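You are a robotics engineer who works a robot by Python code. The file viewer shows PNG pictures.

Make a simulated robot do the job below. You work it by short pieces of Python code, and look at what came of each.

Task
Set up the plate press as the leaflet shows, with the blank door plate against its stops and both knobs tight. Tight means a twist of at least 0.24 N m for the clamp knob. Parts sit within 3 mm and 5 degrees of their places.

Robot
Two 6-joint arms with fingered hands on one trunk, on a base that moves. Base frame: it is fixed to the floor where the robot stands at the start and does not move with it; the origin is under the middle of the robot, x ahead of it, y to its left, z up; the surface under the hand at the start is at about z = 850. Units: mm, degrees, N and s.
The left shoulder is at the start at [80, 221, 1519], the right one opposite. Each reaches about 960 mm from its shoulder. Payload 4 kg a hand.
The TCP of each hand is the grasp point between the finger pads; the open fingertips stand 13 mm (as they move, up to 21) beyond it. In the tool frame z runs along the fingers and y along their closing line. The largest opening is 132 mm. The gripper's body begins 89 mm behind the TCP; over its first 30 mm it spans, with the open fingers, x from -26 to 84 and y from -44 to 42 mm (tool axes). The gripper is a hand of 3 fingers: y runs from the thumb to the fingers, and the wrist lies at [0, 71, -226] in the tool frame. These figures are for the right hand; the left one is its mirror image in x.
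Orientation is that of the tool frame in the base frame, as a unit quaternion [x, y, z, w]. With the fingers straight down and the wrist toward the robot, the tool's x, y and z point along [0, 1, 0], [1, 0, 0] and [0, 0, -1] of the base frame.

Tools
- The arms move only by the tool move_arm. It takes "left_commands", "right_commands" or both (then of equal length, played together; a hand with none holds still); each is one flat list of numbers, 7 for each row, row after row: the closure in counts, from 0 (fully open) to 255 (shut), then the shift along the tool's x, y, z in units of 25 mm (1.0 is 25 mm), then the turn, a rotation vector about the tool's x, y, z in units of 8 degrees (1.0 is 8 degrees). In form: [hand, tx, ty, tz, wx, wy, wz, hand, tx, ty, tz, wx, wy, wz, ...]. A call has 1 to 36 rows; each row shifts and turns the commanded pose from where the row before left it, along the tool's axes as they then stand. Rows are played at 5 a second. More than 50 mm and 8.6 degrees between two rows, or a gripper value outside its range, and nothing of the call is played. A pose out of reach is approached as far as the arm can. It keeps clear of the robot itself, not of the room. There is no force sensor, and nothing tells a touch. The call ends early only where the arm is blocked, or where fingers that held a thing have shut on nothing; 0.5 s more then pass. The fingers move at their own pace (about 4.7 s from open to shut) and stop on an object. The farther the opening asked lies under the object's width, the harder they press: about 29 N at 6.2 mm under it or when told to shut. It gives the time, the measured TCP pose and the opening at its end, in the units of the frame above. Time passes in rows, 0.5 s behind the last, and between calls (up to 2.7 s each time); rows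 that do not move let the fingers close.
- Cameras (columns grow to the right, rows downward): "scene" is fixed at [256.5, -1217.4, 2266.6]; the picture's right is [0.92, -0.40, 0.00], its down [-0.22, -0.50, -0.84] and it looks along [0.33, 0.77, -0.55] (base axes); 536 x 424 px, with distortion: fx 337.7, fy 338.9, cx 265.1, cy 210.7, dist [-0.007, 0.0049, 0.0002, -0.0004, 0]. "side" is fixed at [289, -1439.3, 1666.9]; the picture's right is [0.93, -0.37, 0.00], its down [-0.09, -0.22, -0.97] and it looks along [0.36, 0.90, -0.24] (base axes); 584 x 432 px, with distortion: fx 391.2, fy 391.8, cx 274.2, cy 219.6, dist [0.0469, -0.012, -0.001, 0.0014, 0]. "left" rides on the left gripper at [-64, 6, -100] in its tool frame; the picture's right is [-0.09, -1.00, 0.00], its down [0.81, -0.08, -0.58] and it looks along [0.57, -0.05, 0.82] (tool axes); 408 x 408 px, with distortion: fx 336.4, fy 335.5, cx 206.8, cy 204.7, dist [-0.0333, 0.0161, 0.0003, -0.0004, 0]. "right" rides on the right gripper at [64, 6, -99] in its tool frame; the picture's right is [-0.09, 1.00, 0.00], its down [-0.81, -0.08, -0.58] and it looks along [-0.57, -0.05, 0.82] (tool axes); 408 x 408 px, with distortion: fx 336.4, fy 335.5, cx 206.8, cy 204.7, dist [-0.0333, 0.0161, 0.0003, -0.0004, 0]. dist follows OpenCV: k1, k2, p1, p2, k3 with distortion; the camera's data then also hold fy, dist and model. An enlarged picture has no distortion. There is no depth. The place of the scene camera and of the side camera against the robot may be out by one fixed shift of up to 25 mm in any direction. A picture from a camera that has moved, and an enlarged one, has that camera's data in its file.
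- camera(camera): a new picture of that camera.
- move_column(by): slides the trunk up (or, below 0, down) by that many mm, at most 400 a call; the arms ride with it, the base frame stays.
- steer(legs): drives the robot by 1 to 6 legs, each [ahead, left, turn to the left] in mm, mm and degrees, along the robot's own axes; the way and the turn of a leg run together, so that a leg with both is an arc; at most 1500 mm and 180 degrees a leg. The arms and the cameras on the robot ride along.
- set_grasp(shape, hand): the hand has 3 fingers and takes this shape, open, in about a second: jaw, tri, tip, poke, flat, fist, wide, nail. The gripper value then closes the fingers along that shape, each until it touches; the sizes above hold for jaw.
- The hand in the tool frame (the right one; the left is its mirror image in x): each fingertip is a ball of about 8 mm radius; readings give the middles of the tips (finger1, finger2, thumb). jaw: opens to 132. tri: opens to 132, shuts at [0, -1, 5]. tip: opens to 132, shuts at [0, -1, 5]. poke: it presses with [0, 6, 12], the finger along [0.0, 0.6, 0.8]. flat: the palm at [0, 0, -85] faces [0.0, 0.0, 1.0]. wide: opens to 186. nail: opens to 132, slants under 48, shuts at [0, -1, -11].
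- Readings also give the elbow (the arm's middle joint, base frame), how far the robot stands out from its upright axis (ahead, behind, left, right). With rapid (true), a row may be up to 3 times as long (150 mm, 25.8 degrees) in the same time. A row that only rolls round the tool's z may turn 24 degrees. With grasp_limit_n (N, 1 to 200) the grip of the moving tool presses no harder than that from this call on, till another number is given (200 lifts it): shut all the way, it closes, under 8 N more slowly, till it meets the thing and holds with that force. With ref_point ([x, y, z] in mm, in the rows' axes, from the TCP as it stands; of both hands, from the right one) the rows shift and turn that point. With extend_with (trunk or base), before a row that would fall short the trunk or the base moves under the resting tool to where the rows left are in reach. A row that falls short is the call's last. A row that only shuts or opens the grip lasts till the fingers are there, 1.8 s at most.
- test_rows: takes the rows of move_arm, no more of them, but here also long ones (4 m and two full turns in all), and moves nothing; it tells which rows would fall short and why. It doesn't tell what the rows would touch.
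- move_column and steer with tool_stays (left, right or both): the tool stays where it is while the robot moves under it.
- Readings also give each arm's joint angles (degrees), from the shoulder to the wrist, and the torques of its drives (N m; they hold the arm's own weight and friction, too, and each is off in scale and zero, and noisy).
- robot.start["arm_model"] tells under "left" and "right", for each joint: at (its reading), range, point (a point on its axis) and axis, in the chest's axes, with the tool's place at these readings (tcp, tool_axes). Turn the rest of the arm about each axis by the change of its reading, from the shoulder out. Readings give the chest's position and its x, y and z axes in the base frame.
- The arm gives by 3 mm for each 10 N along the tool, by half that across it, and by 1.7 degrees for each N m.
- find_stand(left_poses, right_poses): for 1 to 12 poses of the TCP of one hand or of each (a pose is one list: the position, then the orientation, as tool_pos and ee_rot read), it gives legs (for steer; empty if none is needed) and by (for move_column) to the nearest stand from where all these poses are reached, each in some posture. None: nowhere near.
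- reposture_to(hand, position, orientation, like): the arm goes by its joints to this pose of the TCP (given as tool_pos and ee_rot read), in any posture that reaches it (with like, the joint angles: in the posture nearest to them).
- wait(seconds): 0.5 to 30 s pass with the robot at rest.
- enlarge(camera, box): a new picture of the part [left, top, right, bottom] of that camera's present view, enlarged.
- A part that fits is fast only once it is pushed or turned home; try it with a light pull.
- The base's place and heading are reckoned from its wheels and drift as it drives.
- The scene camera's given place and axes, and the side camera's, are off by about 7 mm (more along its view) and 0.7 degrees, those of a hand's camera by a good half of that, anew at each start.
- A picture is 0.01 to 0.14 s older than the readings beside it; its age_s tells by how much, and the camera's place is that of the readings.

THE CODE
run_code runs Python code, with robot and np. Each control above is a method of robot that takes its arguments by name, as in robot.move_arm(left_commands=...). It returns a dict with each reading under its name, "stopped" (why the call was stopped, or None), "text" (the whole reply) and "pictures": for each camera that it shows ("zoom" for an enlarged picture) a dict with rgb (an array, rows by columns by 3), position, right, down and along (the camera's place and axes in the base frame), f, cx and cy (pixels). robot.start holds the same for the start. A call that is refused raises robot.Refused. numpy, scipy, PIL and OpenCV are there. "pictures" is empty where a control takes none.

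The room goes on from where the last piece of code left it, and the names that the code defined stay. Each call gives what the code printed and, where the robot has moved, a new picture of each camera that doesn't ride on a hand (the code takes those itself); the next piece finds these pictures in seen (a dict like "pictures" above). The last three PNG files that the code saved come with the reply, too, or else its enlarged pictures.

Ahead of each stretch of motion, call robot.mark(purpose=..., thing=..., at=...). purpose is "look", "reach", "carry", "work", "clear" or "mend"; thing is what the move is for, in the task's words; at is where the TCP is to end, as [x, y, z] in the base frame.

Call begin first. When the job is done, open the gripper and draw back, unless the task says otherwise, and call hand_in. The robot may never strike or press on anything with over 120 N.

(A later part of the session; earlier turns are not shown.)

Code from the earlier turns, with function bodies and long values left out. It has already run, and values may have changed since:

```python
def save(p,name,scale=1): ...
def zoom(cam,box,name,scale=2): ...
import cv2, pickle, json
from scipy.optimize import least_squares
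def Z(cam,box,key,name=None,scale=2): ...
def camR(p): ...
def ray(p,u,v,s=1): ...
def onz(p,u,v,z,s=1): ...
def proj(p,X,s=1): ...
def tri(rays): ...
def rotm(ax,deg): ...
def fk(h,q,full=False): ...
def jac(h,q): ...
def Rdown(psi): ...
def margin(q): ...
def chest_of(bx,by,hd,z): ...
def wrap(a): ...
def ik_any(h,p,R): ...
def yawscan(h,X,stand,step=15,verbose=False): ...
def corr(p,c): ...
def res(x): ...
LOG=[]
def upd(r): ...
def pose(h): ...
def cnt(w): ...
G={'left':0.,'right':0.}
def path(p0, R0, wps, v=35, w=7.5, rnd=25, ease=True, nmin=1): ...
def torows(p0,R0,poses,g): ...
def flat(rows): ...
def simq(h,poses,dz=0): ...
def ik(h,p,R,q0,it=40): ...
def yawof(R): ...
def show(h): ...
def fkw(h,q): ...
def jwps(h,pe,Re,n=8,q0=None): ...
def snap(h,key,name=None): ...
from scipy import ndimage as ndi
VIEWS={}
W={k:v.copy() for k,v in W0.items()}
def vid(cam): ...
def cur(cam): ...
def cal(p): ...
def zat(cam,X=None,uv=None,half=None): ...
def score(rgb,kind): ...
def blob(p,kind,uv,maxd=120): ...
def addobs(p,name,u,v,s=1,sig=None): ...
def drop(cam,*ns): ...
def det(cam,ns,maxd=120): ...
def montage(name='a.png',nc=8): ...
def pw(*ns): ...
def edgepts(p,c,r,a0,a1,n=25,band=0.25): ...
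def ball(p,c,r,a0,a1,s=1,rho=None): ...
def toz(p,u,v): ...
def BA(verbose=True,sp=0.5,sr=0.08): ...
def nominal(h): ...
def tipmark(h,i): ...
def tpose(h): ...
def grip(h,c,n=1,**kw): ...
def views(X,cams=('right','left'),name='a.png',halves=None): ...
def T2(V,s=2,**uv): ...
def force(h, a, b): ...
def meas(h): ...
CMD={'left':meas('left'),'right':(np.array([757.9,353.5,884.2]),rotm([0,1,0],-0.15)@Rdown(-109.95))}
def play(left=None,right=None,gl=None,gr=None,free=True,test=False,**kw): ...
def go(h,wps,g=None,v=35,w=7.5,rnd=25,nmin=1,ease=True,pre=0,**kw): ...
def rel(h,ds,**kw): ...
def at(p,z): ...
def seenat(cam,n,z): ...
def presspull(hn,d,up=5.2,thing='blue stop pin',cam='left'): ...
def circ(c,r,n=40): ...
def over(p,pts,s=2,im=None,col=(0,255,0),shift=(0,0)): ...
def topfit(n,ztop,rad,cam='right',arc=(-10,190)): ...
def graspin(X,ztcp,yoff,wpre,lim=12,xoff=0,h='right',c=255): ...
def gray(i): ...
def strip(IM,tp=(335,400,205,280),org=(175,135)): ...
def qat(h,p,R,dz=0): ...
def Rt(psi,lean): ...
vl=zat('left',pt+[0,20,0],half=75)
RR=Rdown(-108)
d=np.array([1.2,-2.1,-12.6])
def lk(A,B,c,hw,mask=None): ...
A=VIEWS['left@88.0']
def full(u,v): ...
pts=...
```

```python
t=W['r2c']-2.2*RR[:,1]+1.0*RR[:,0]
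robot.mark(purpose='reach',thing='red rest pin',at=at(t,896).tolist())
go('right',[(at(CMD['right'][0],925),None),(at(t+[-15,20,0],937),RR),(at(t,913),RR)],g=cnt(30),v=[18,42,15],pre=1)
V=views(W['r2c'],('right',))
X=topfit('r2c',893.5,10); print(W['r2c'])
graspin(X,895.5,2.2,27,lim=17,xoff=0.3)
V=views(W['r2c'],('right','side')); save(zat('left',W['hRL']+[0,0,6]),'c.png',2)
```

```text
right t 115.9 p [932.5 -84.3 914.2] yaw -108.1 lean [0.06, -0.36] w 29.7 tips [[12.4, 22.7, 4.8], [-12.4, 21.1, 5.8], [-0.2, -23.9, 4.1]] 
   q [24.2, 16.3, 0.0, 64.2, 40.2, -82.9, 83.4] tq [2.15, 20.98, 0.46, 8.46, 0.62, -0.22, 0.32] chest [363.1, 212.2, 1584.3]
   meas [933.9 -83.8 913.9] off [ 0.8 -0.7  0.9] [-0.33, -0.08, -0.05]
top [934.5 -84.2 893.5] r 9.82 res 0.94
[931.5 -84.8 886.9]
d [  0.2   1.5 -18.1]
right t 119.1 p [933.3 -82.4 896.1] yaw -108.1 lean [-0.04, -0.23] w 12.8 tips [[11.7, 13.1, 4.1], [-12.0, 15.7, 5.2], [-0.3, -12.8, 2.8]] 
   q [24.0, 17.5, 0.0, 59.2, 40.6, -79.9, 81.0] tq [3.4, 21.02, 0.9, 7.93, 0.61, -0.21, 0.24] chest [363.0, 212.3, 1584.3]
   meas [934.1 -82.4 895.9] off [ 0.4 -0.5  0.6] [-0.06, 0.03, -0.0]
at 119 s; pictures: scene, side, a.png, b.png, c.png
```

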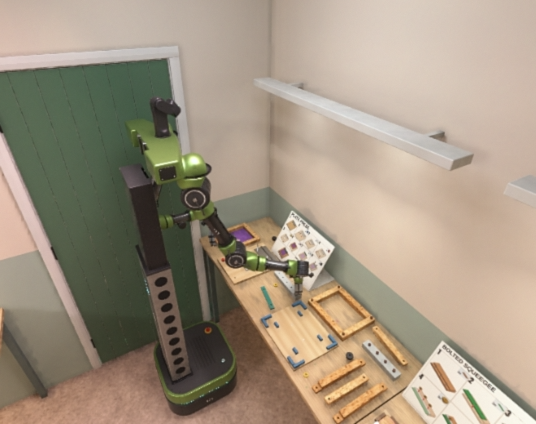

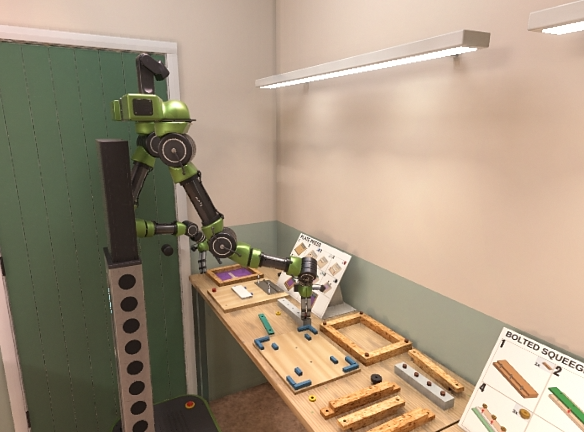

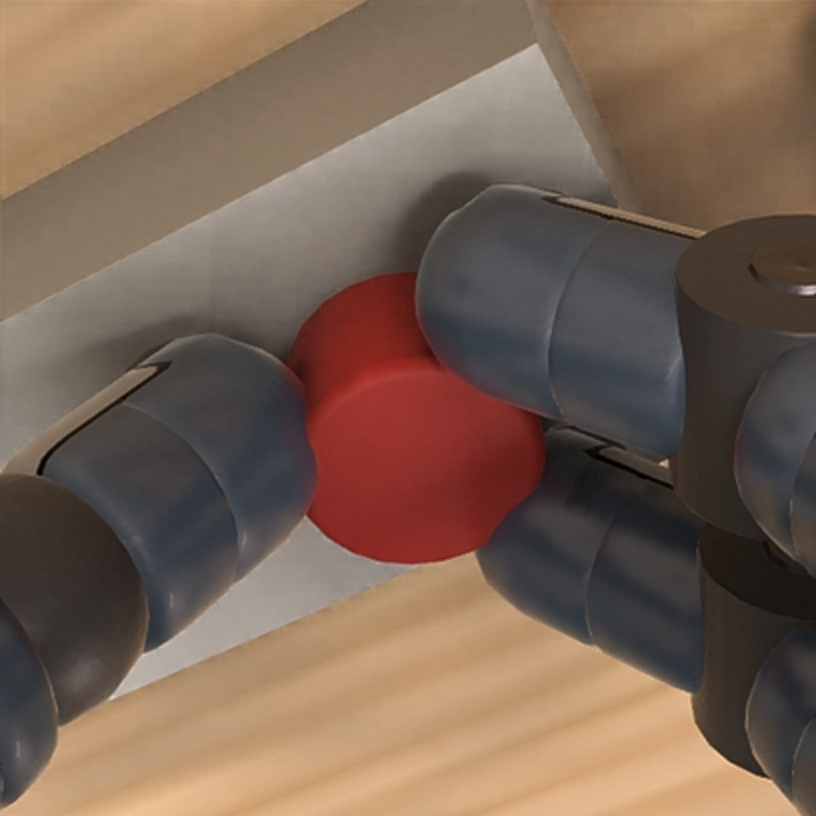

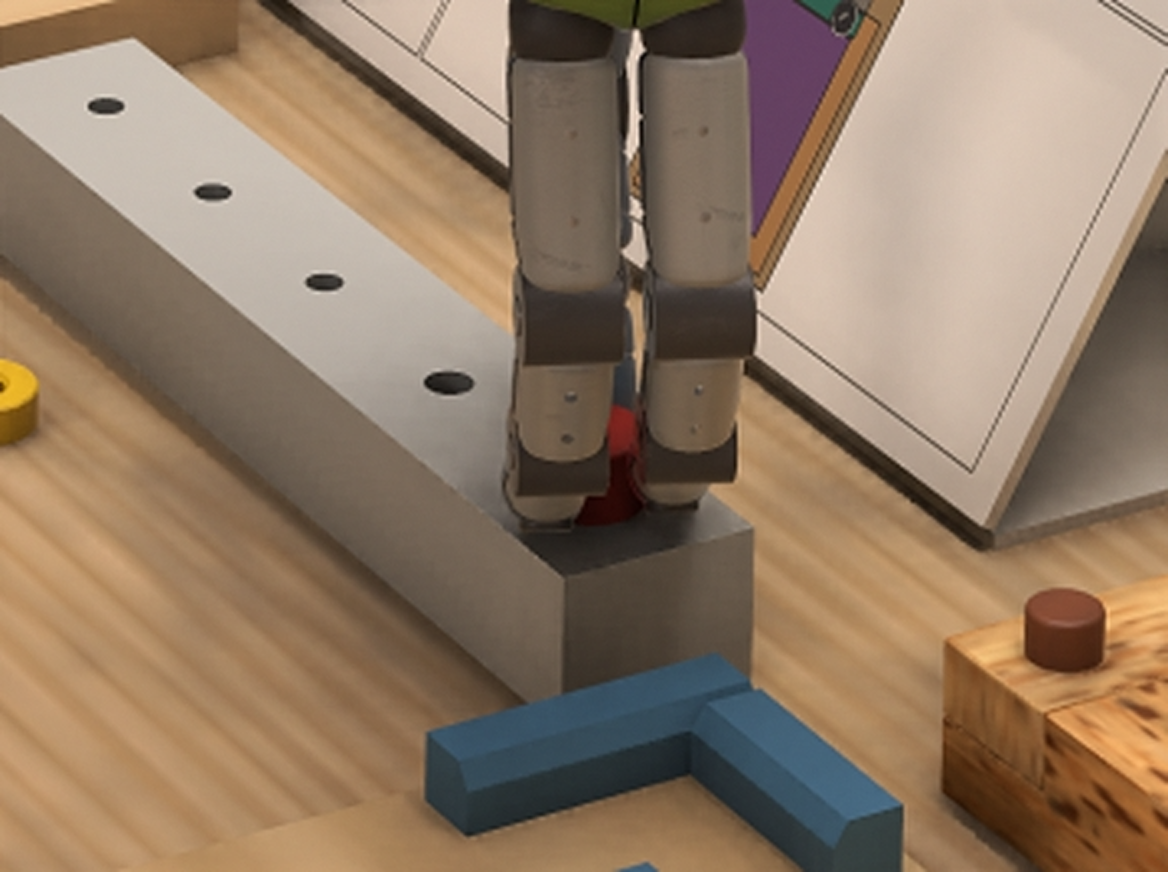

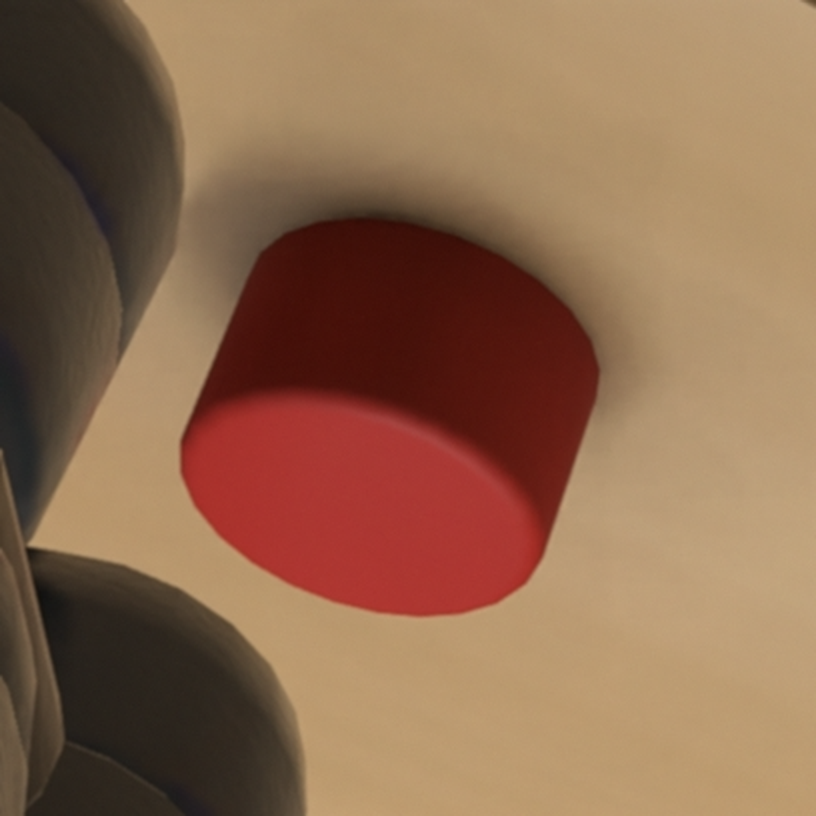

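```python
t=W['hRR']-2.2*RR[:,1]+1.5*RR[:,0]
robot.mark(purpose='carry',thing='red rest pin',at=at(t,884).tolist())
go('right',[(at(CMD['right'][0],914),None),(at(CMD['right'][0],935),None),(at(t+[20,-20,0],928),None),(at(t,908),None)],v=[7,14,40,15],rnd=18)
V=views(W['hRR']+[0,0,12],('right','scene','side'))
```

```text
right t 123.5 p [664.2 179.3 908.5] yaw -107.9 lean [0.23, -0.04] w 11.5 tips [[11.8, 12.4, 4.5], [-12.0, 15.7, 5.2], [-0.3, -12.8, 2.8]] 
   q [-25.9, -24.5, 0.0, 105.2, 31.6, -52.5, 126.3] tq [3.53, 3.41, -0.02, 7.62, 0.53, 0.47, 0.14] chest [361.4, 212.9, 1582.7]
   meas [664.5 178.3 909. ] off [-0.5 -0.4  1. ] [0.12, -0.23, 0.03]
at 124 s; pictures: scene, side, a.png, b.png, c.png
```

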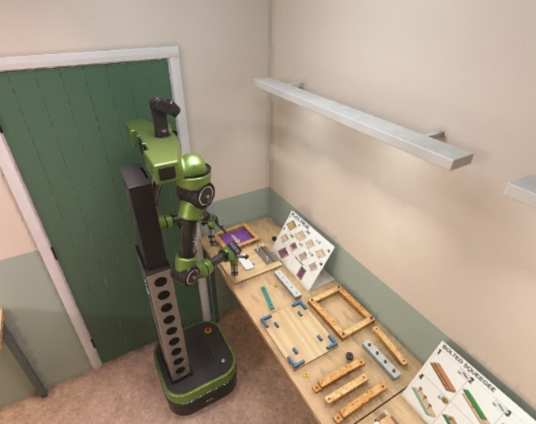

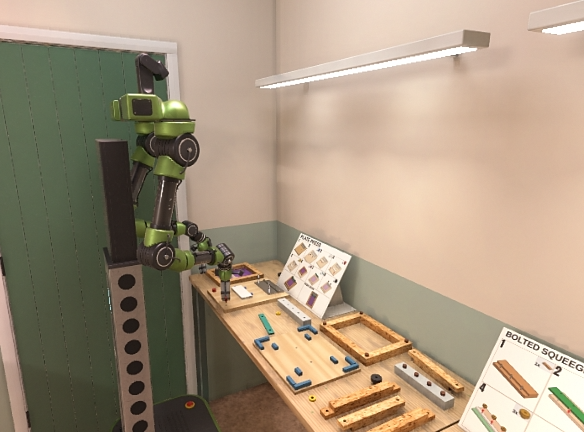

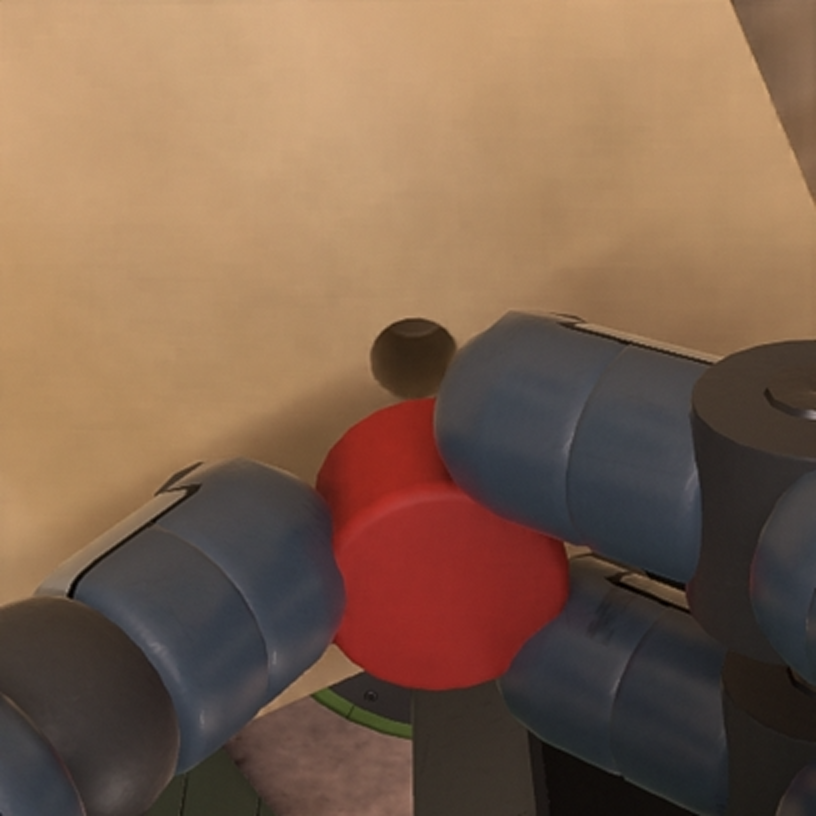

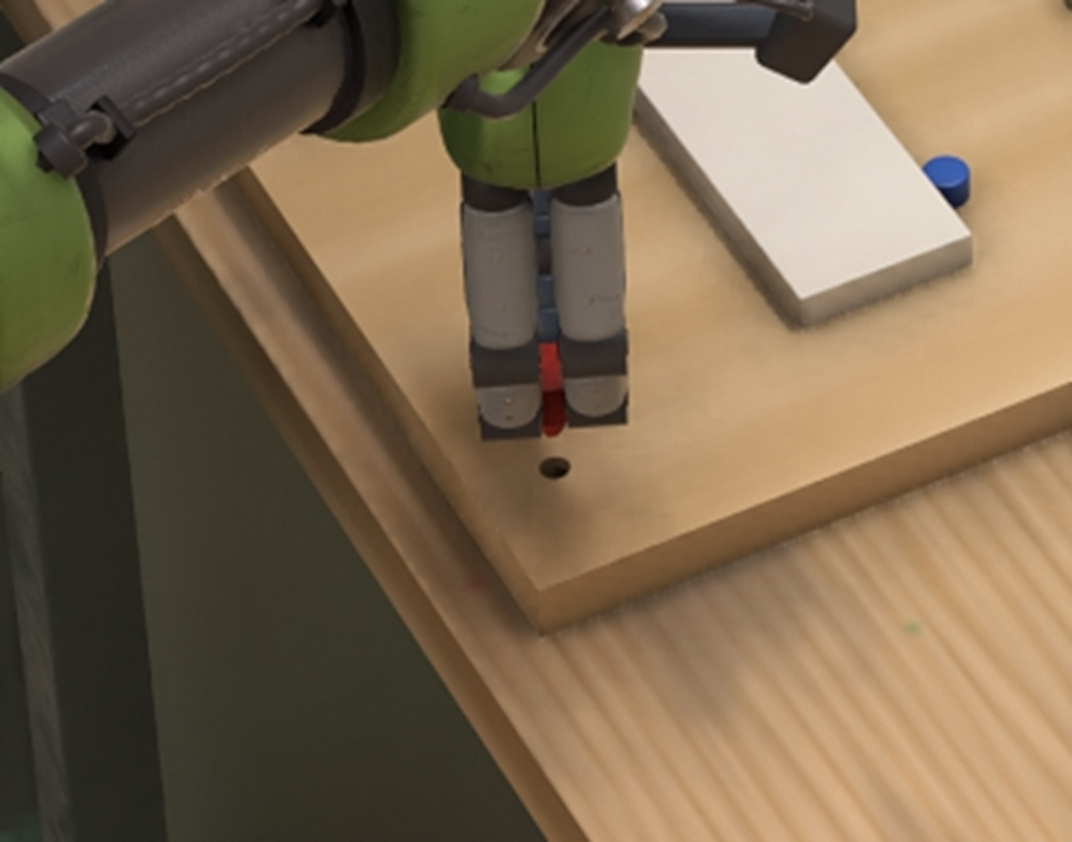

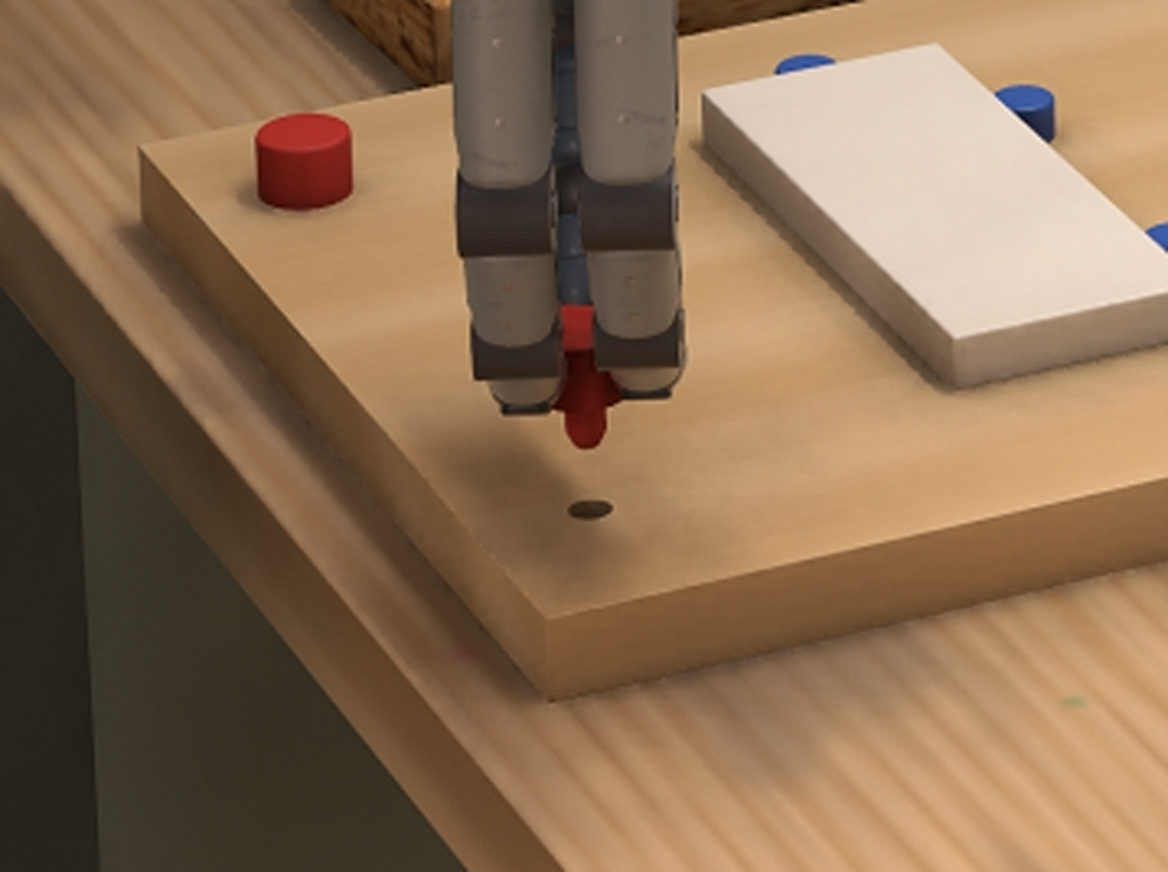

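```python
hr=onz(cal(V['right']),413.5,358,867.9,2); zt=867.9+13.8+24.5
top=onz(cal(V['right']),443,585,zt,2); bot=onz(cal(V['right']),430,502,zt-13,2); ts=onz(cal(V['side']),586,444,867.9+13.8,2)-onz(cal(V['side']),590,509,867.9,2)
print(top-hr,bot-hr,ts,T2(V,side=(586,444),scene=(553,430))[0]-T2(V,side=(590,509),scene=(555,467))[0])
d=-((bot-hr)@RR[:,1])*RR[:,1]-(ts@RR[:,0])*RR[:,0]+[0,0,-13.8]; print(d); assert np.linalg.norm(d[:2])<2.5
rel('right',[d*[1,1,.6],d+[0,0,-5]],v=4,free=False); ref=LOG[-1]
V=views(W['hRR']+[0,0,8],('right','side'))
```

```text
[-1.3 -1.5 38.3] [-1.3 -0.7 25.3] [-0.3  0.1 13.8] [-0.1 -0.1 13.9]
[  0.6   0.9 -13.8]
right t 125.2 p [665.8 178.5 889.3] yaw -107.9 lean [0.23, -0.04] w 11.3 tips [[11.8, 12.4, 4.5], [-12.1, 15.2, 5.5], [0.3, -12.6, 3.5]] 
   q [-25.9, -23.4, 0.0, 101.1, 32.9, -49.9, 124.2] tq [3.48, 3.41, -0.08, 7.99, 0.63, 0.43, 0.16] chest [361.3, 212.9, 1582.7]
   meas [665.3 179.6 889.6] off [-0.1  0.1  0. ] [0.03, -0.1, 0.04]
at 125 s; pictures: scene, side, a.png, b.png
```

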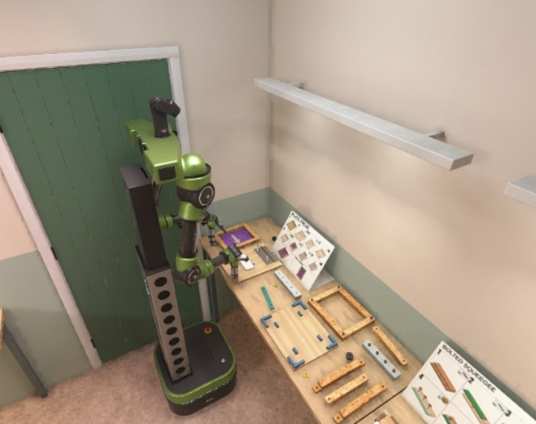

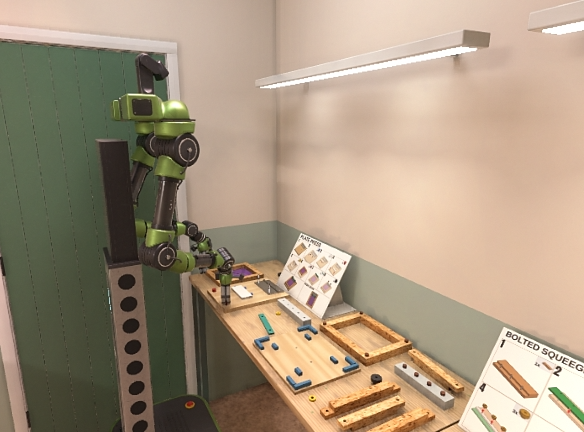

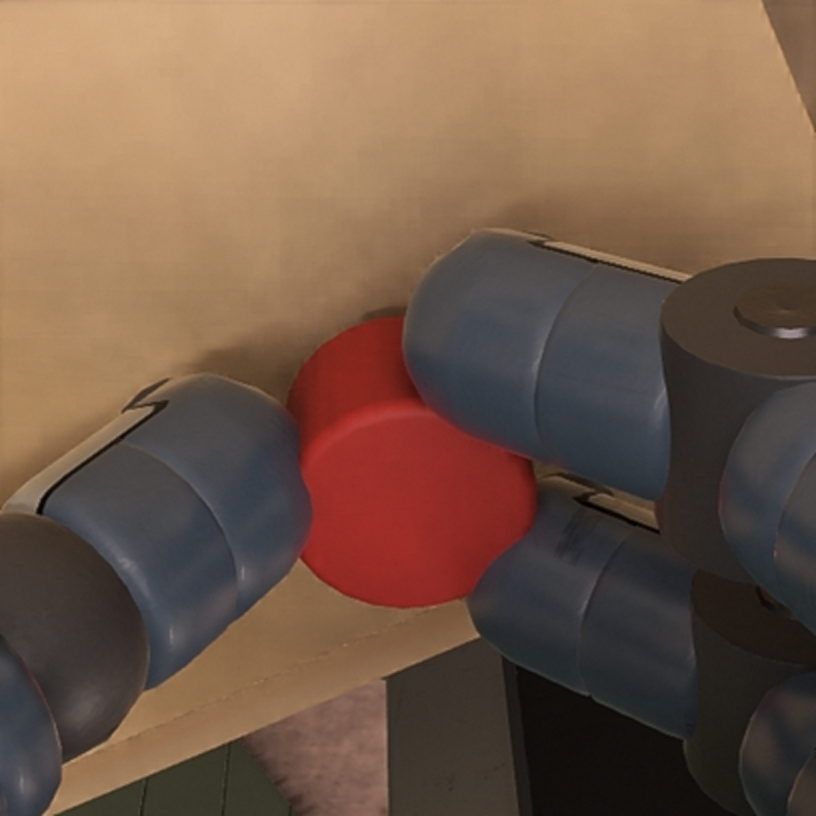

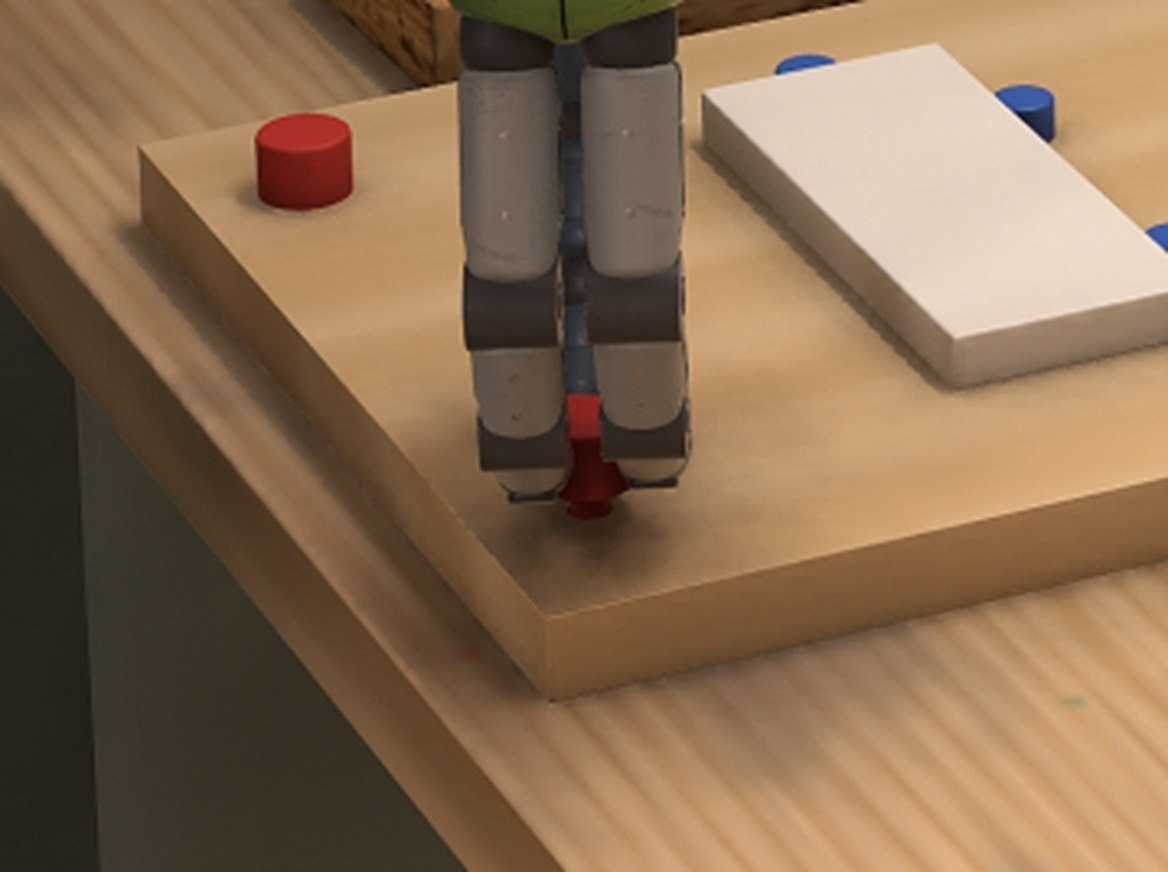

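```python
presspull('hRR',[0,0.3,-11.5],up=7.3,thing='red rest pin',cam='side')
```

```text
right t 126.6 p [666.6 180.2 882.2] yaw -107.9 lean [0.24, 0.08] w 11.0 tips [[11.8, 12.4, 4.5], [-12.2, 14.9, 3.5], [0.3, -12.6, 3.5]] 
   q [-25.9, -22.9, 0.0, 99.4, 33.6, -48.9, 123.3] tq [2.28, 1.59, 0.58, 3.92, 0.12, 0.34, -0.09] chest [359.4, 213.3, 1585.3]
   meas [666.2 179.7 882.4] off [ 0.8 -0.1  4.3] [0.17, -0.13, 0.01]
F [-2.1 -1.7 14. ]
right t 127.7 p [665.6 179.8 882.9] yaw -107.9 lean [0.11, -0.02] w 10.7 tips [[11.8, 12.4, 4.5], [-11.9, 15.0, 5.3], [0.3, -12.6, 3.5]] 
   q [-26.0, -23.1, 0.0, 99.8, 33.3, -49.2, 123.6] tq [3.11, 4.05, 0.77, 10.37, 0.68, 0.78, 0.0] chest [362.7, 213.5, 1584.4]
   meas [666.5 179.4 882.6] off [ 1.1 -0.4 -2.8] [0.07, -0.07, -0.01]
F [-0.9  0.5 -5. ]
at 128 s; pictures: scene, side, a.png
```

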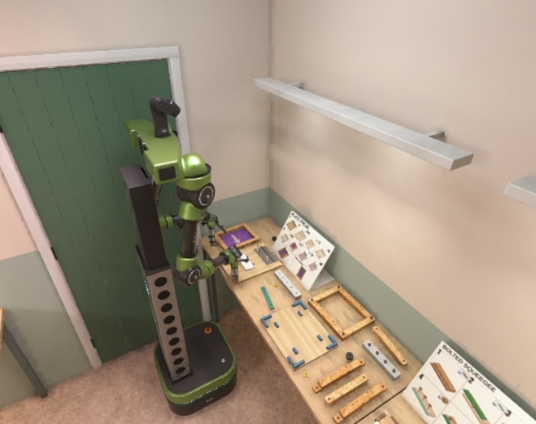

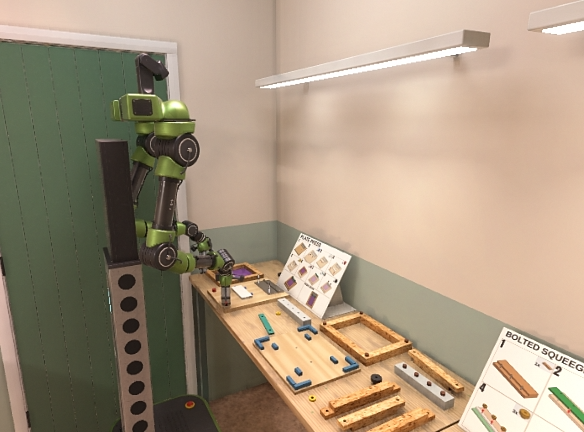

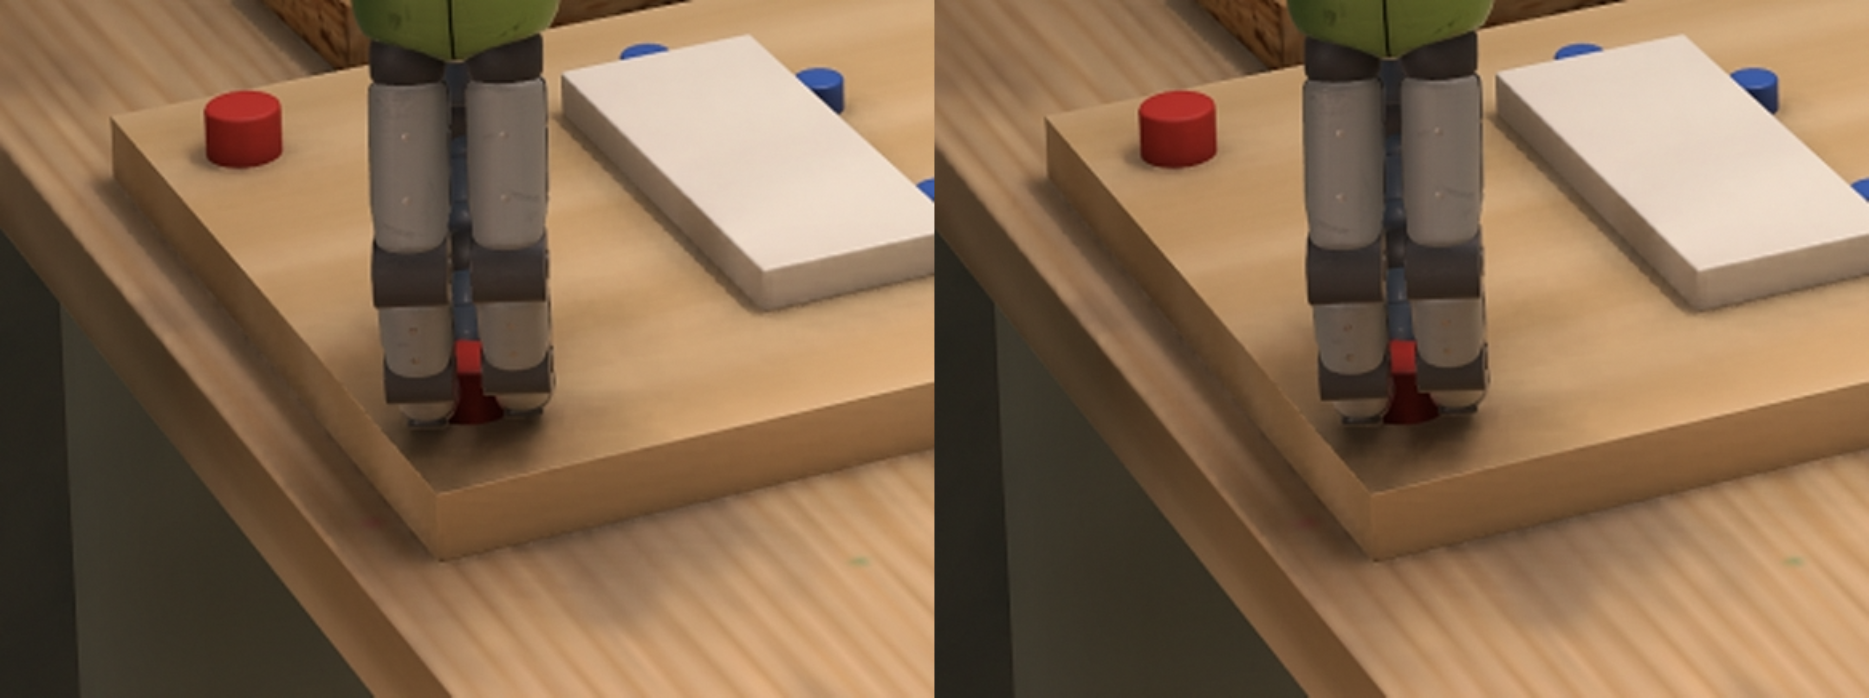

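```python
robot.mark(purpose='clear',thing='red rest pin',at=[690,160,925])
go('right',[(at(CMD['right'][0],912),None),([690,160,925],Rdown(-105))],g=cnt(30),v=[15,25],pre=1,rnd=10)
RS=Rdown(-92)
robot.mark(purpose='reach',thing='yellow spacer',at=at(W['sp1'],850).tolist())
r=upd(robot.set_grasp(shape='nail',hand='right')); G['right']=0; show('right')
go('right',[(at(W['sp1'],912),RS)],g=cnt(33),nmin=14)
V=views(W['sp1']+[0,0,45],('right','left','side'),halves={'right':150,'left':55})
```

```text
right t 130.4 p [691.  159.6 924.3] yaw -104.8 lean [0.14, 0.21] w 29.2 tips [[11.8, 23.4, 6.3], [-11.7, 22.8, 4.6], [0.0, -24.0, 3.5]] 
   q [-17.5, -22.6, 0.0, 106.6, 35.3, -61.5, 117.0] tq [3.51, 3.28, 0.61, 8.12, 0.51, 0.11, 0.13] chest [362.7, 213.5, 1584.6]
   meas [691.2 159.8 925. ] off [ 1.2 -0.2  0. ] [0.2, -0.24, 0.07]
right t 131.3 p [691.2 159.6 924.5] yaw -104.8 lean [0.24, 0.08] w 130.7 tips [[11.7, 74.4, 5.9], [-12.2, 71.7, 5.9], [0.5, -72.8, 4.1]] 
   q [-17.6, -22.6, 0.0, 106.6, 35.2, -61.5, 117.1] tq [3.03, 3.38, -0.17, 7.91, 0.58, 0.28, 0.29] chest [362.5, 213.5, 1584.6]
right t 135.0 p [862.5  36.7 911.1] yaw -92.3 lean [-0.23, 0.0] w 33.4 tips [[12.3, 25.4, -11.1], [-12.1, 25.4, -11.2], [0.2, -26.2, -11.2]] 
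   q [10.7, 4.0, 0.0, 79.6, 40.0, -87.0, 83.8] tq [2.25, 15.14, 1.0, 8.61, 0.63, -0.36, 0.33] chest [362.1, 213.3, 1584.4]
   meas [862.8  36.6 910.7] off [ 0.4 -1.  -1.3] [0.03, 0.19, -0.29]
at 135 s; pictures: scene, side, a.png, b.png, c.png
```

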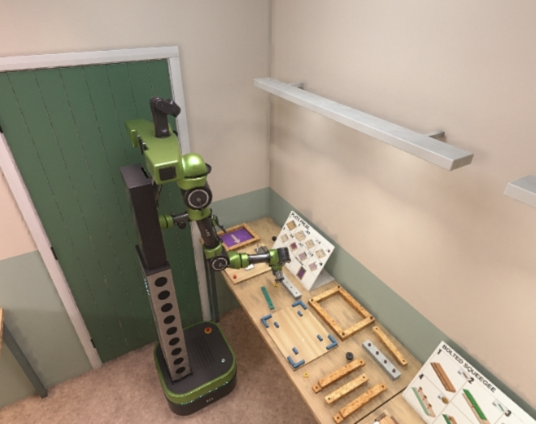

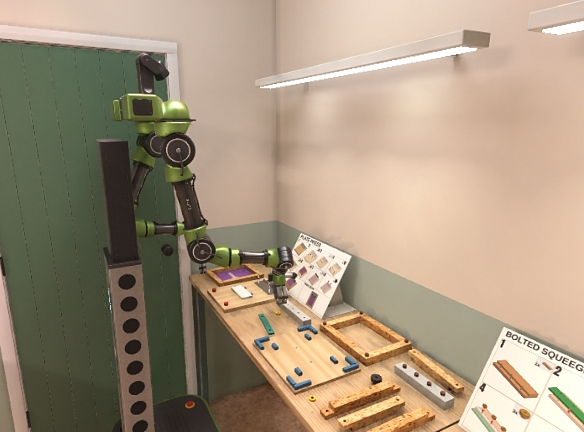

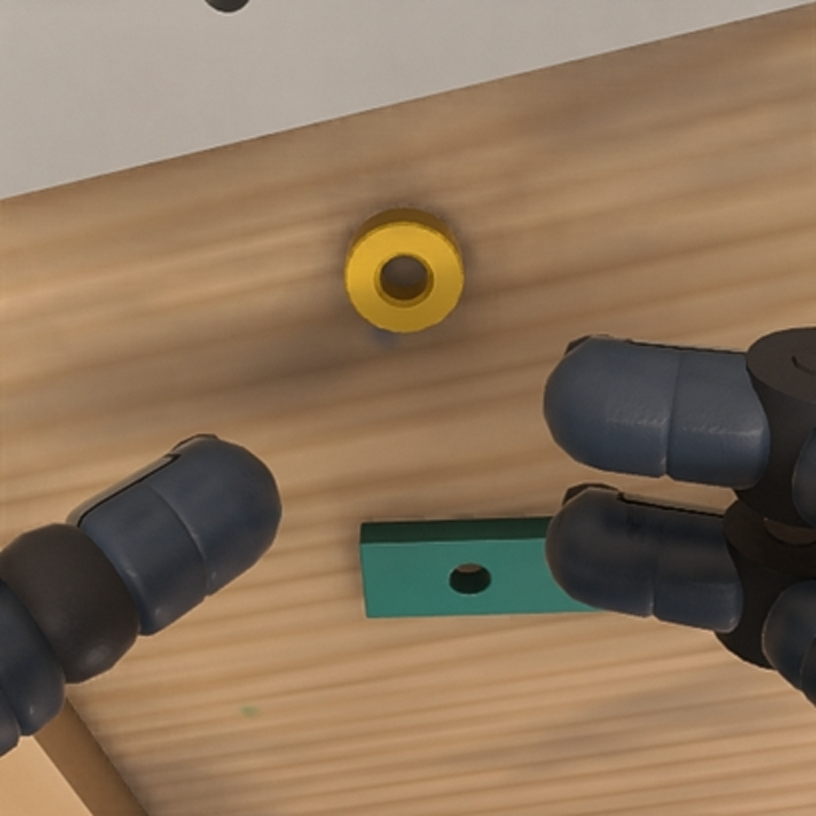

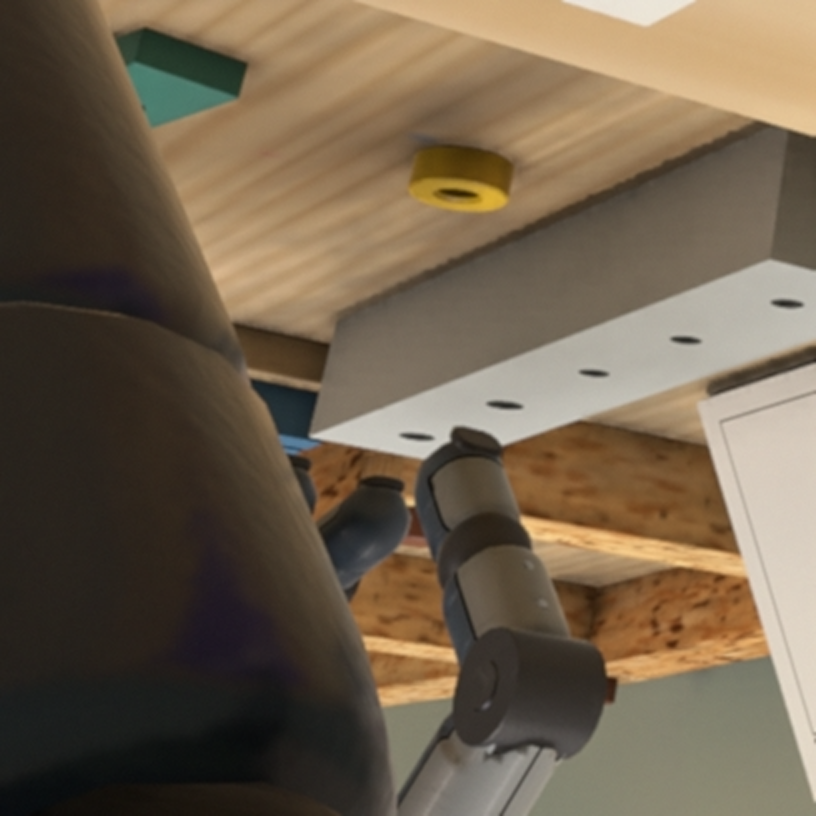

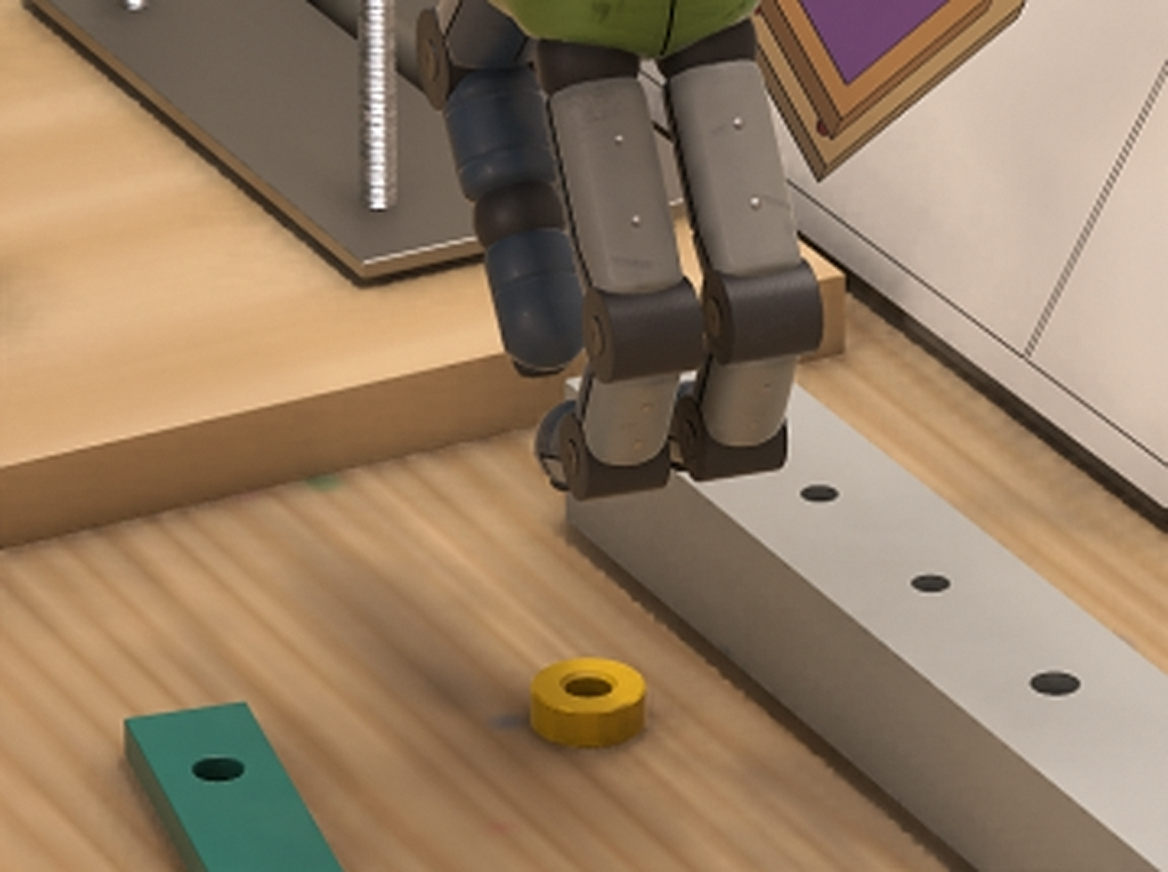

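```python
addobs(V['right'],'sp1',405,277,2); addobs(V['right'],'barh1',470,578,2)
X=onz(cal(V['right']),405,277,857.8,2); tp,R=tpose('right'); print(X,W['sp1'],tp, np.linalg.norm(onz(cal(V['right']),346,277,857.5,2)-onz(cal(V['right']),464.5,277,857.5,2)),np.linalg.norm(onz(cal(V['right']),381,277,857,2)-onz(cal(V['right']),428,277,857,2)))
d=at(X-2.2*R[:,1],849.3)-tp; d[2]=849.3-(tp[2]+CMD['right'][0][2])/2
rel('right',[d*[1,1,0.8],d],v=[20,5],free=False,g=cnt(31))
V=views(W['sp1'],('right','left','side'))
```

```text
[862.6  38.2 857.8] [862.4  37.5 857.4] [863.   36.5 910.5] 21.770999084256054 8.66314492057676
right t 136.8 p [862.1  41.1 850.4] yaw -92.3 lean [-0.23, 0.0] w 31.0 tips [[13.1, 24.6, -10.2], [-11.7, 22.5, -11.7], [-0.2, -25.1, -12.5]] 
   q [10.0, 7.2, 0.0, 64.9, 41.1, -77.9, 76.8] tq [2.57, 17.02, 0.34, 6.78, 0.71, -0.21, 0.12] chest [362.2, 213.3, 1584.4]
   meas [862.6  40.5 850.2] off [ 0.3 -0.6  0.4] [-0.03, 0.14, -0.2]
at 137 s; pictures: scene, side, a.png, b.png, c.png
```

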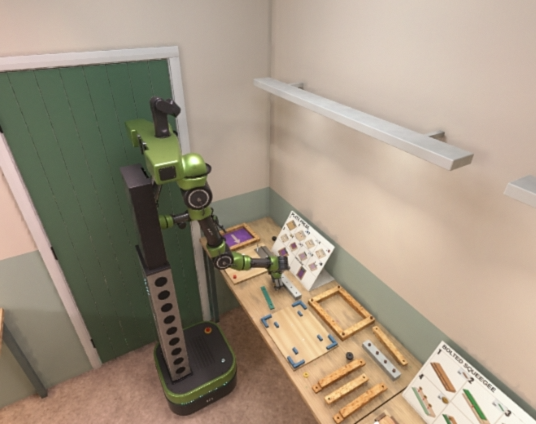

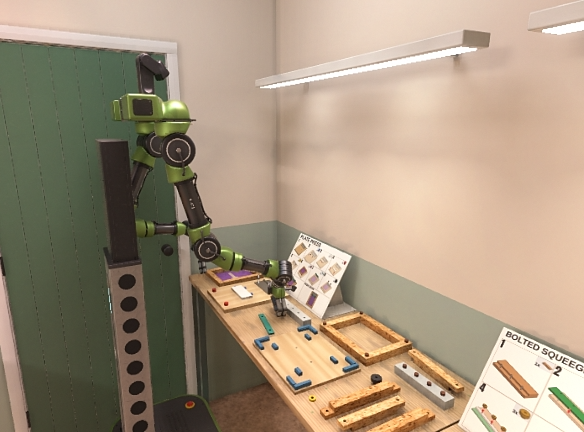

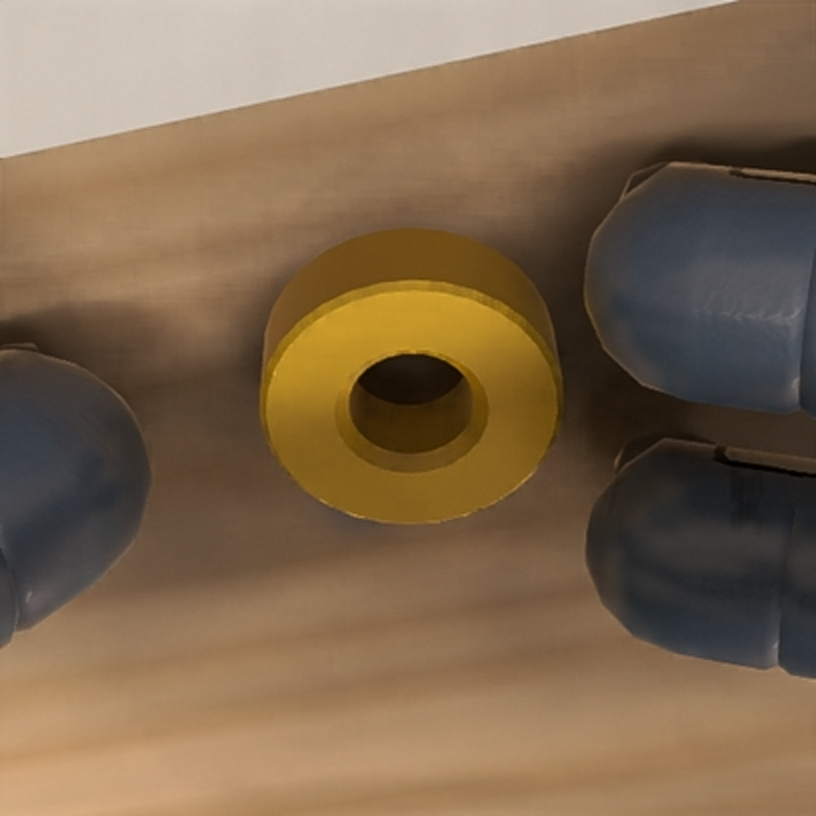

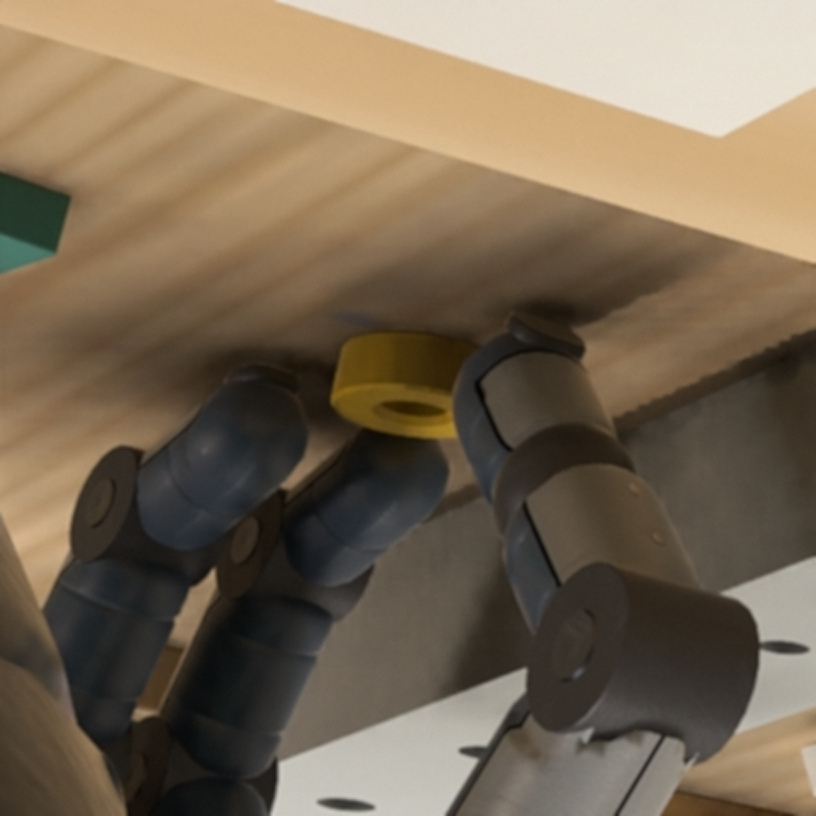

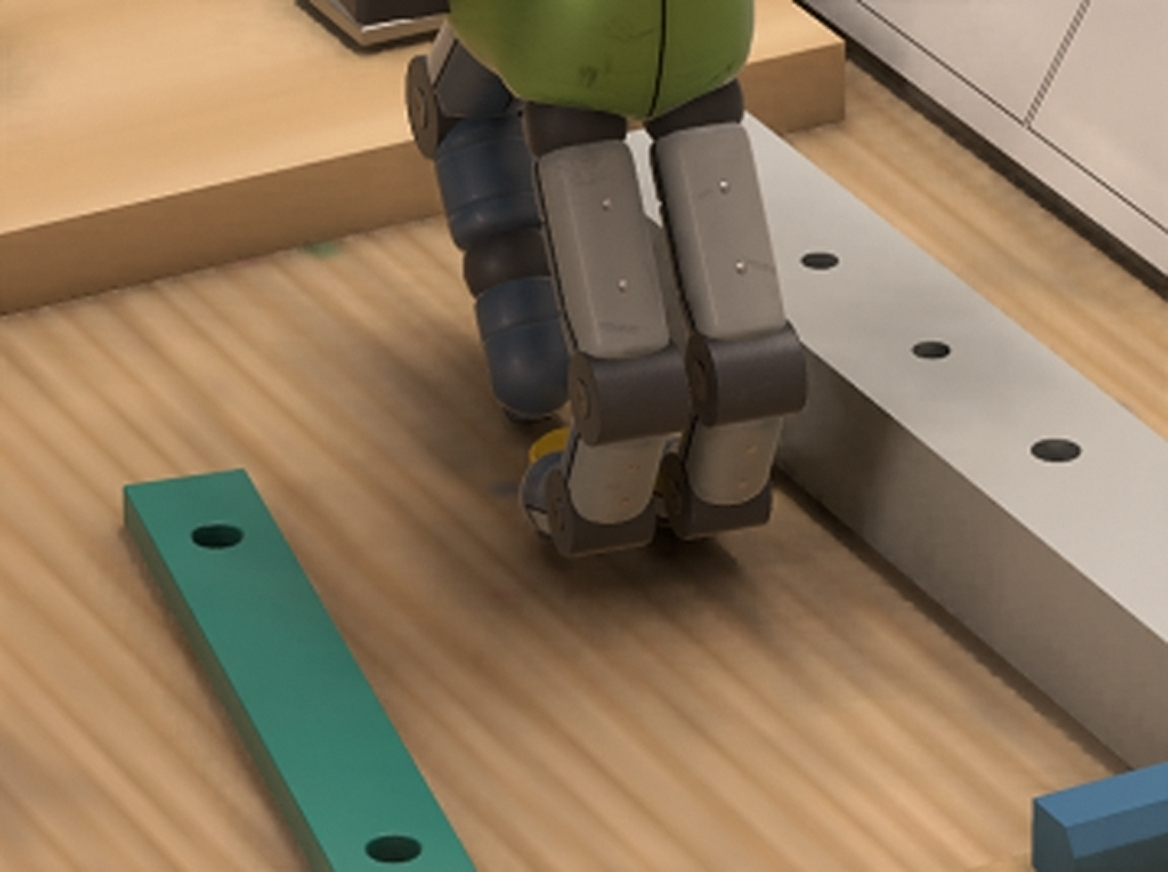

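```python
p,R=CMD['right']; q=(p+[0,0,-0.8],R)
play(right=[q,q,q],gr=[cnt(31),255,255],grasp_limit_n=5,free=False)
V=views(W['sp1'],('right','left'))
```

```text
right t 138.2 p [861.   41.1 849.2] yaw -92.3 lean [-0.23, 0.0] w 14.0 tips [[12.1, 14.8, -11.0], [-12.2, 14.6, -10.4], [0.1, -14.9, -13.0]] 
   q [10.0, 7.2, 0.0, 64.7, 41.1, -77.8, 76.7] tq [2.68, 15.9, 0.65, 7.3, 0.72, -0.18, 0.19] chest [362.2, 213.3, 1584.4]
   meas [861.7  40.2 848.5] off [-0.6 -0.9 -0.5] [-0.04, 0.18, -0.17]
at 138 s; pictures: scene, side, a.png, b.png
```

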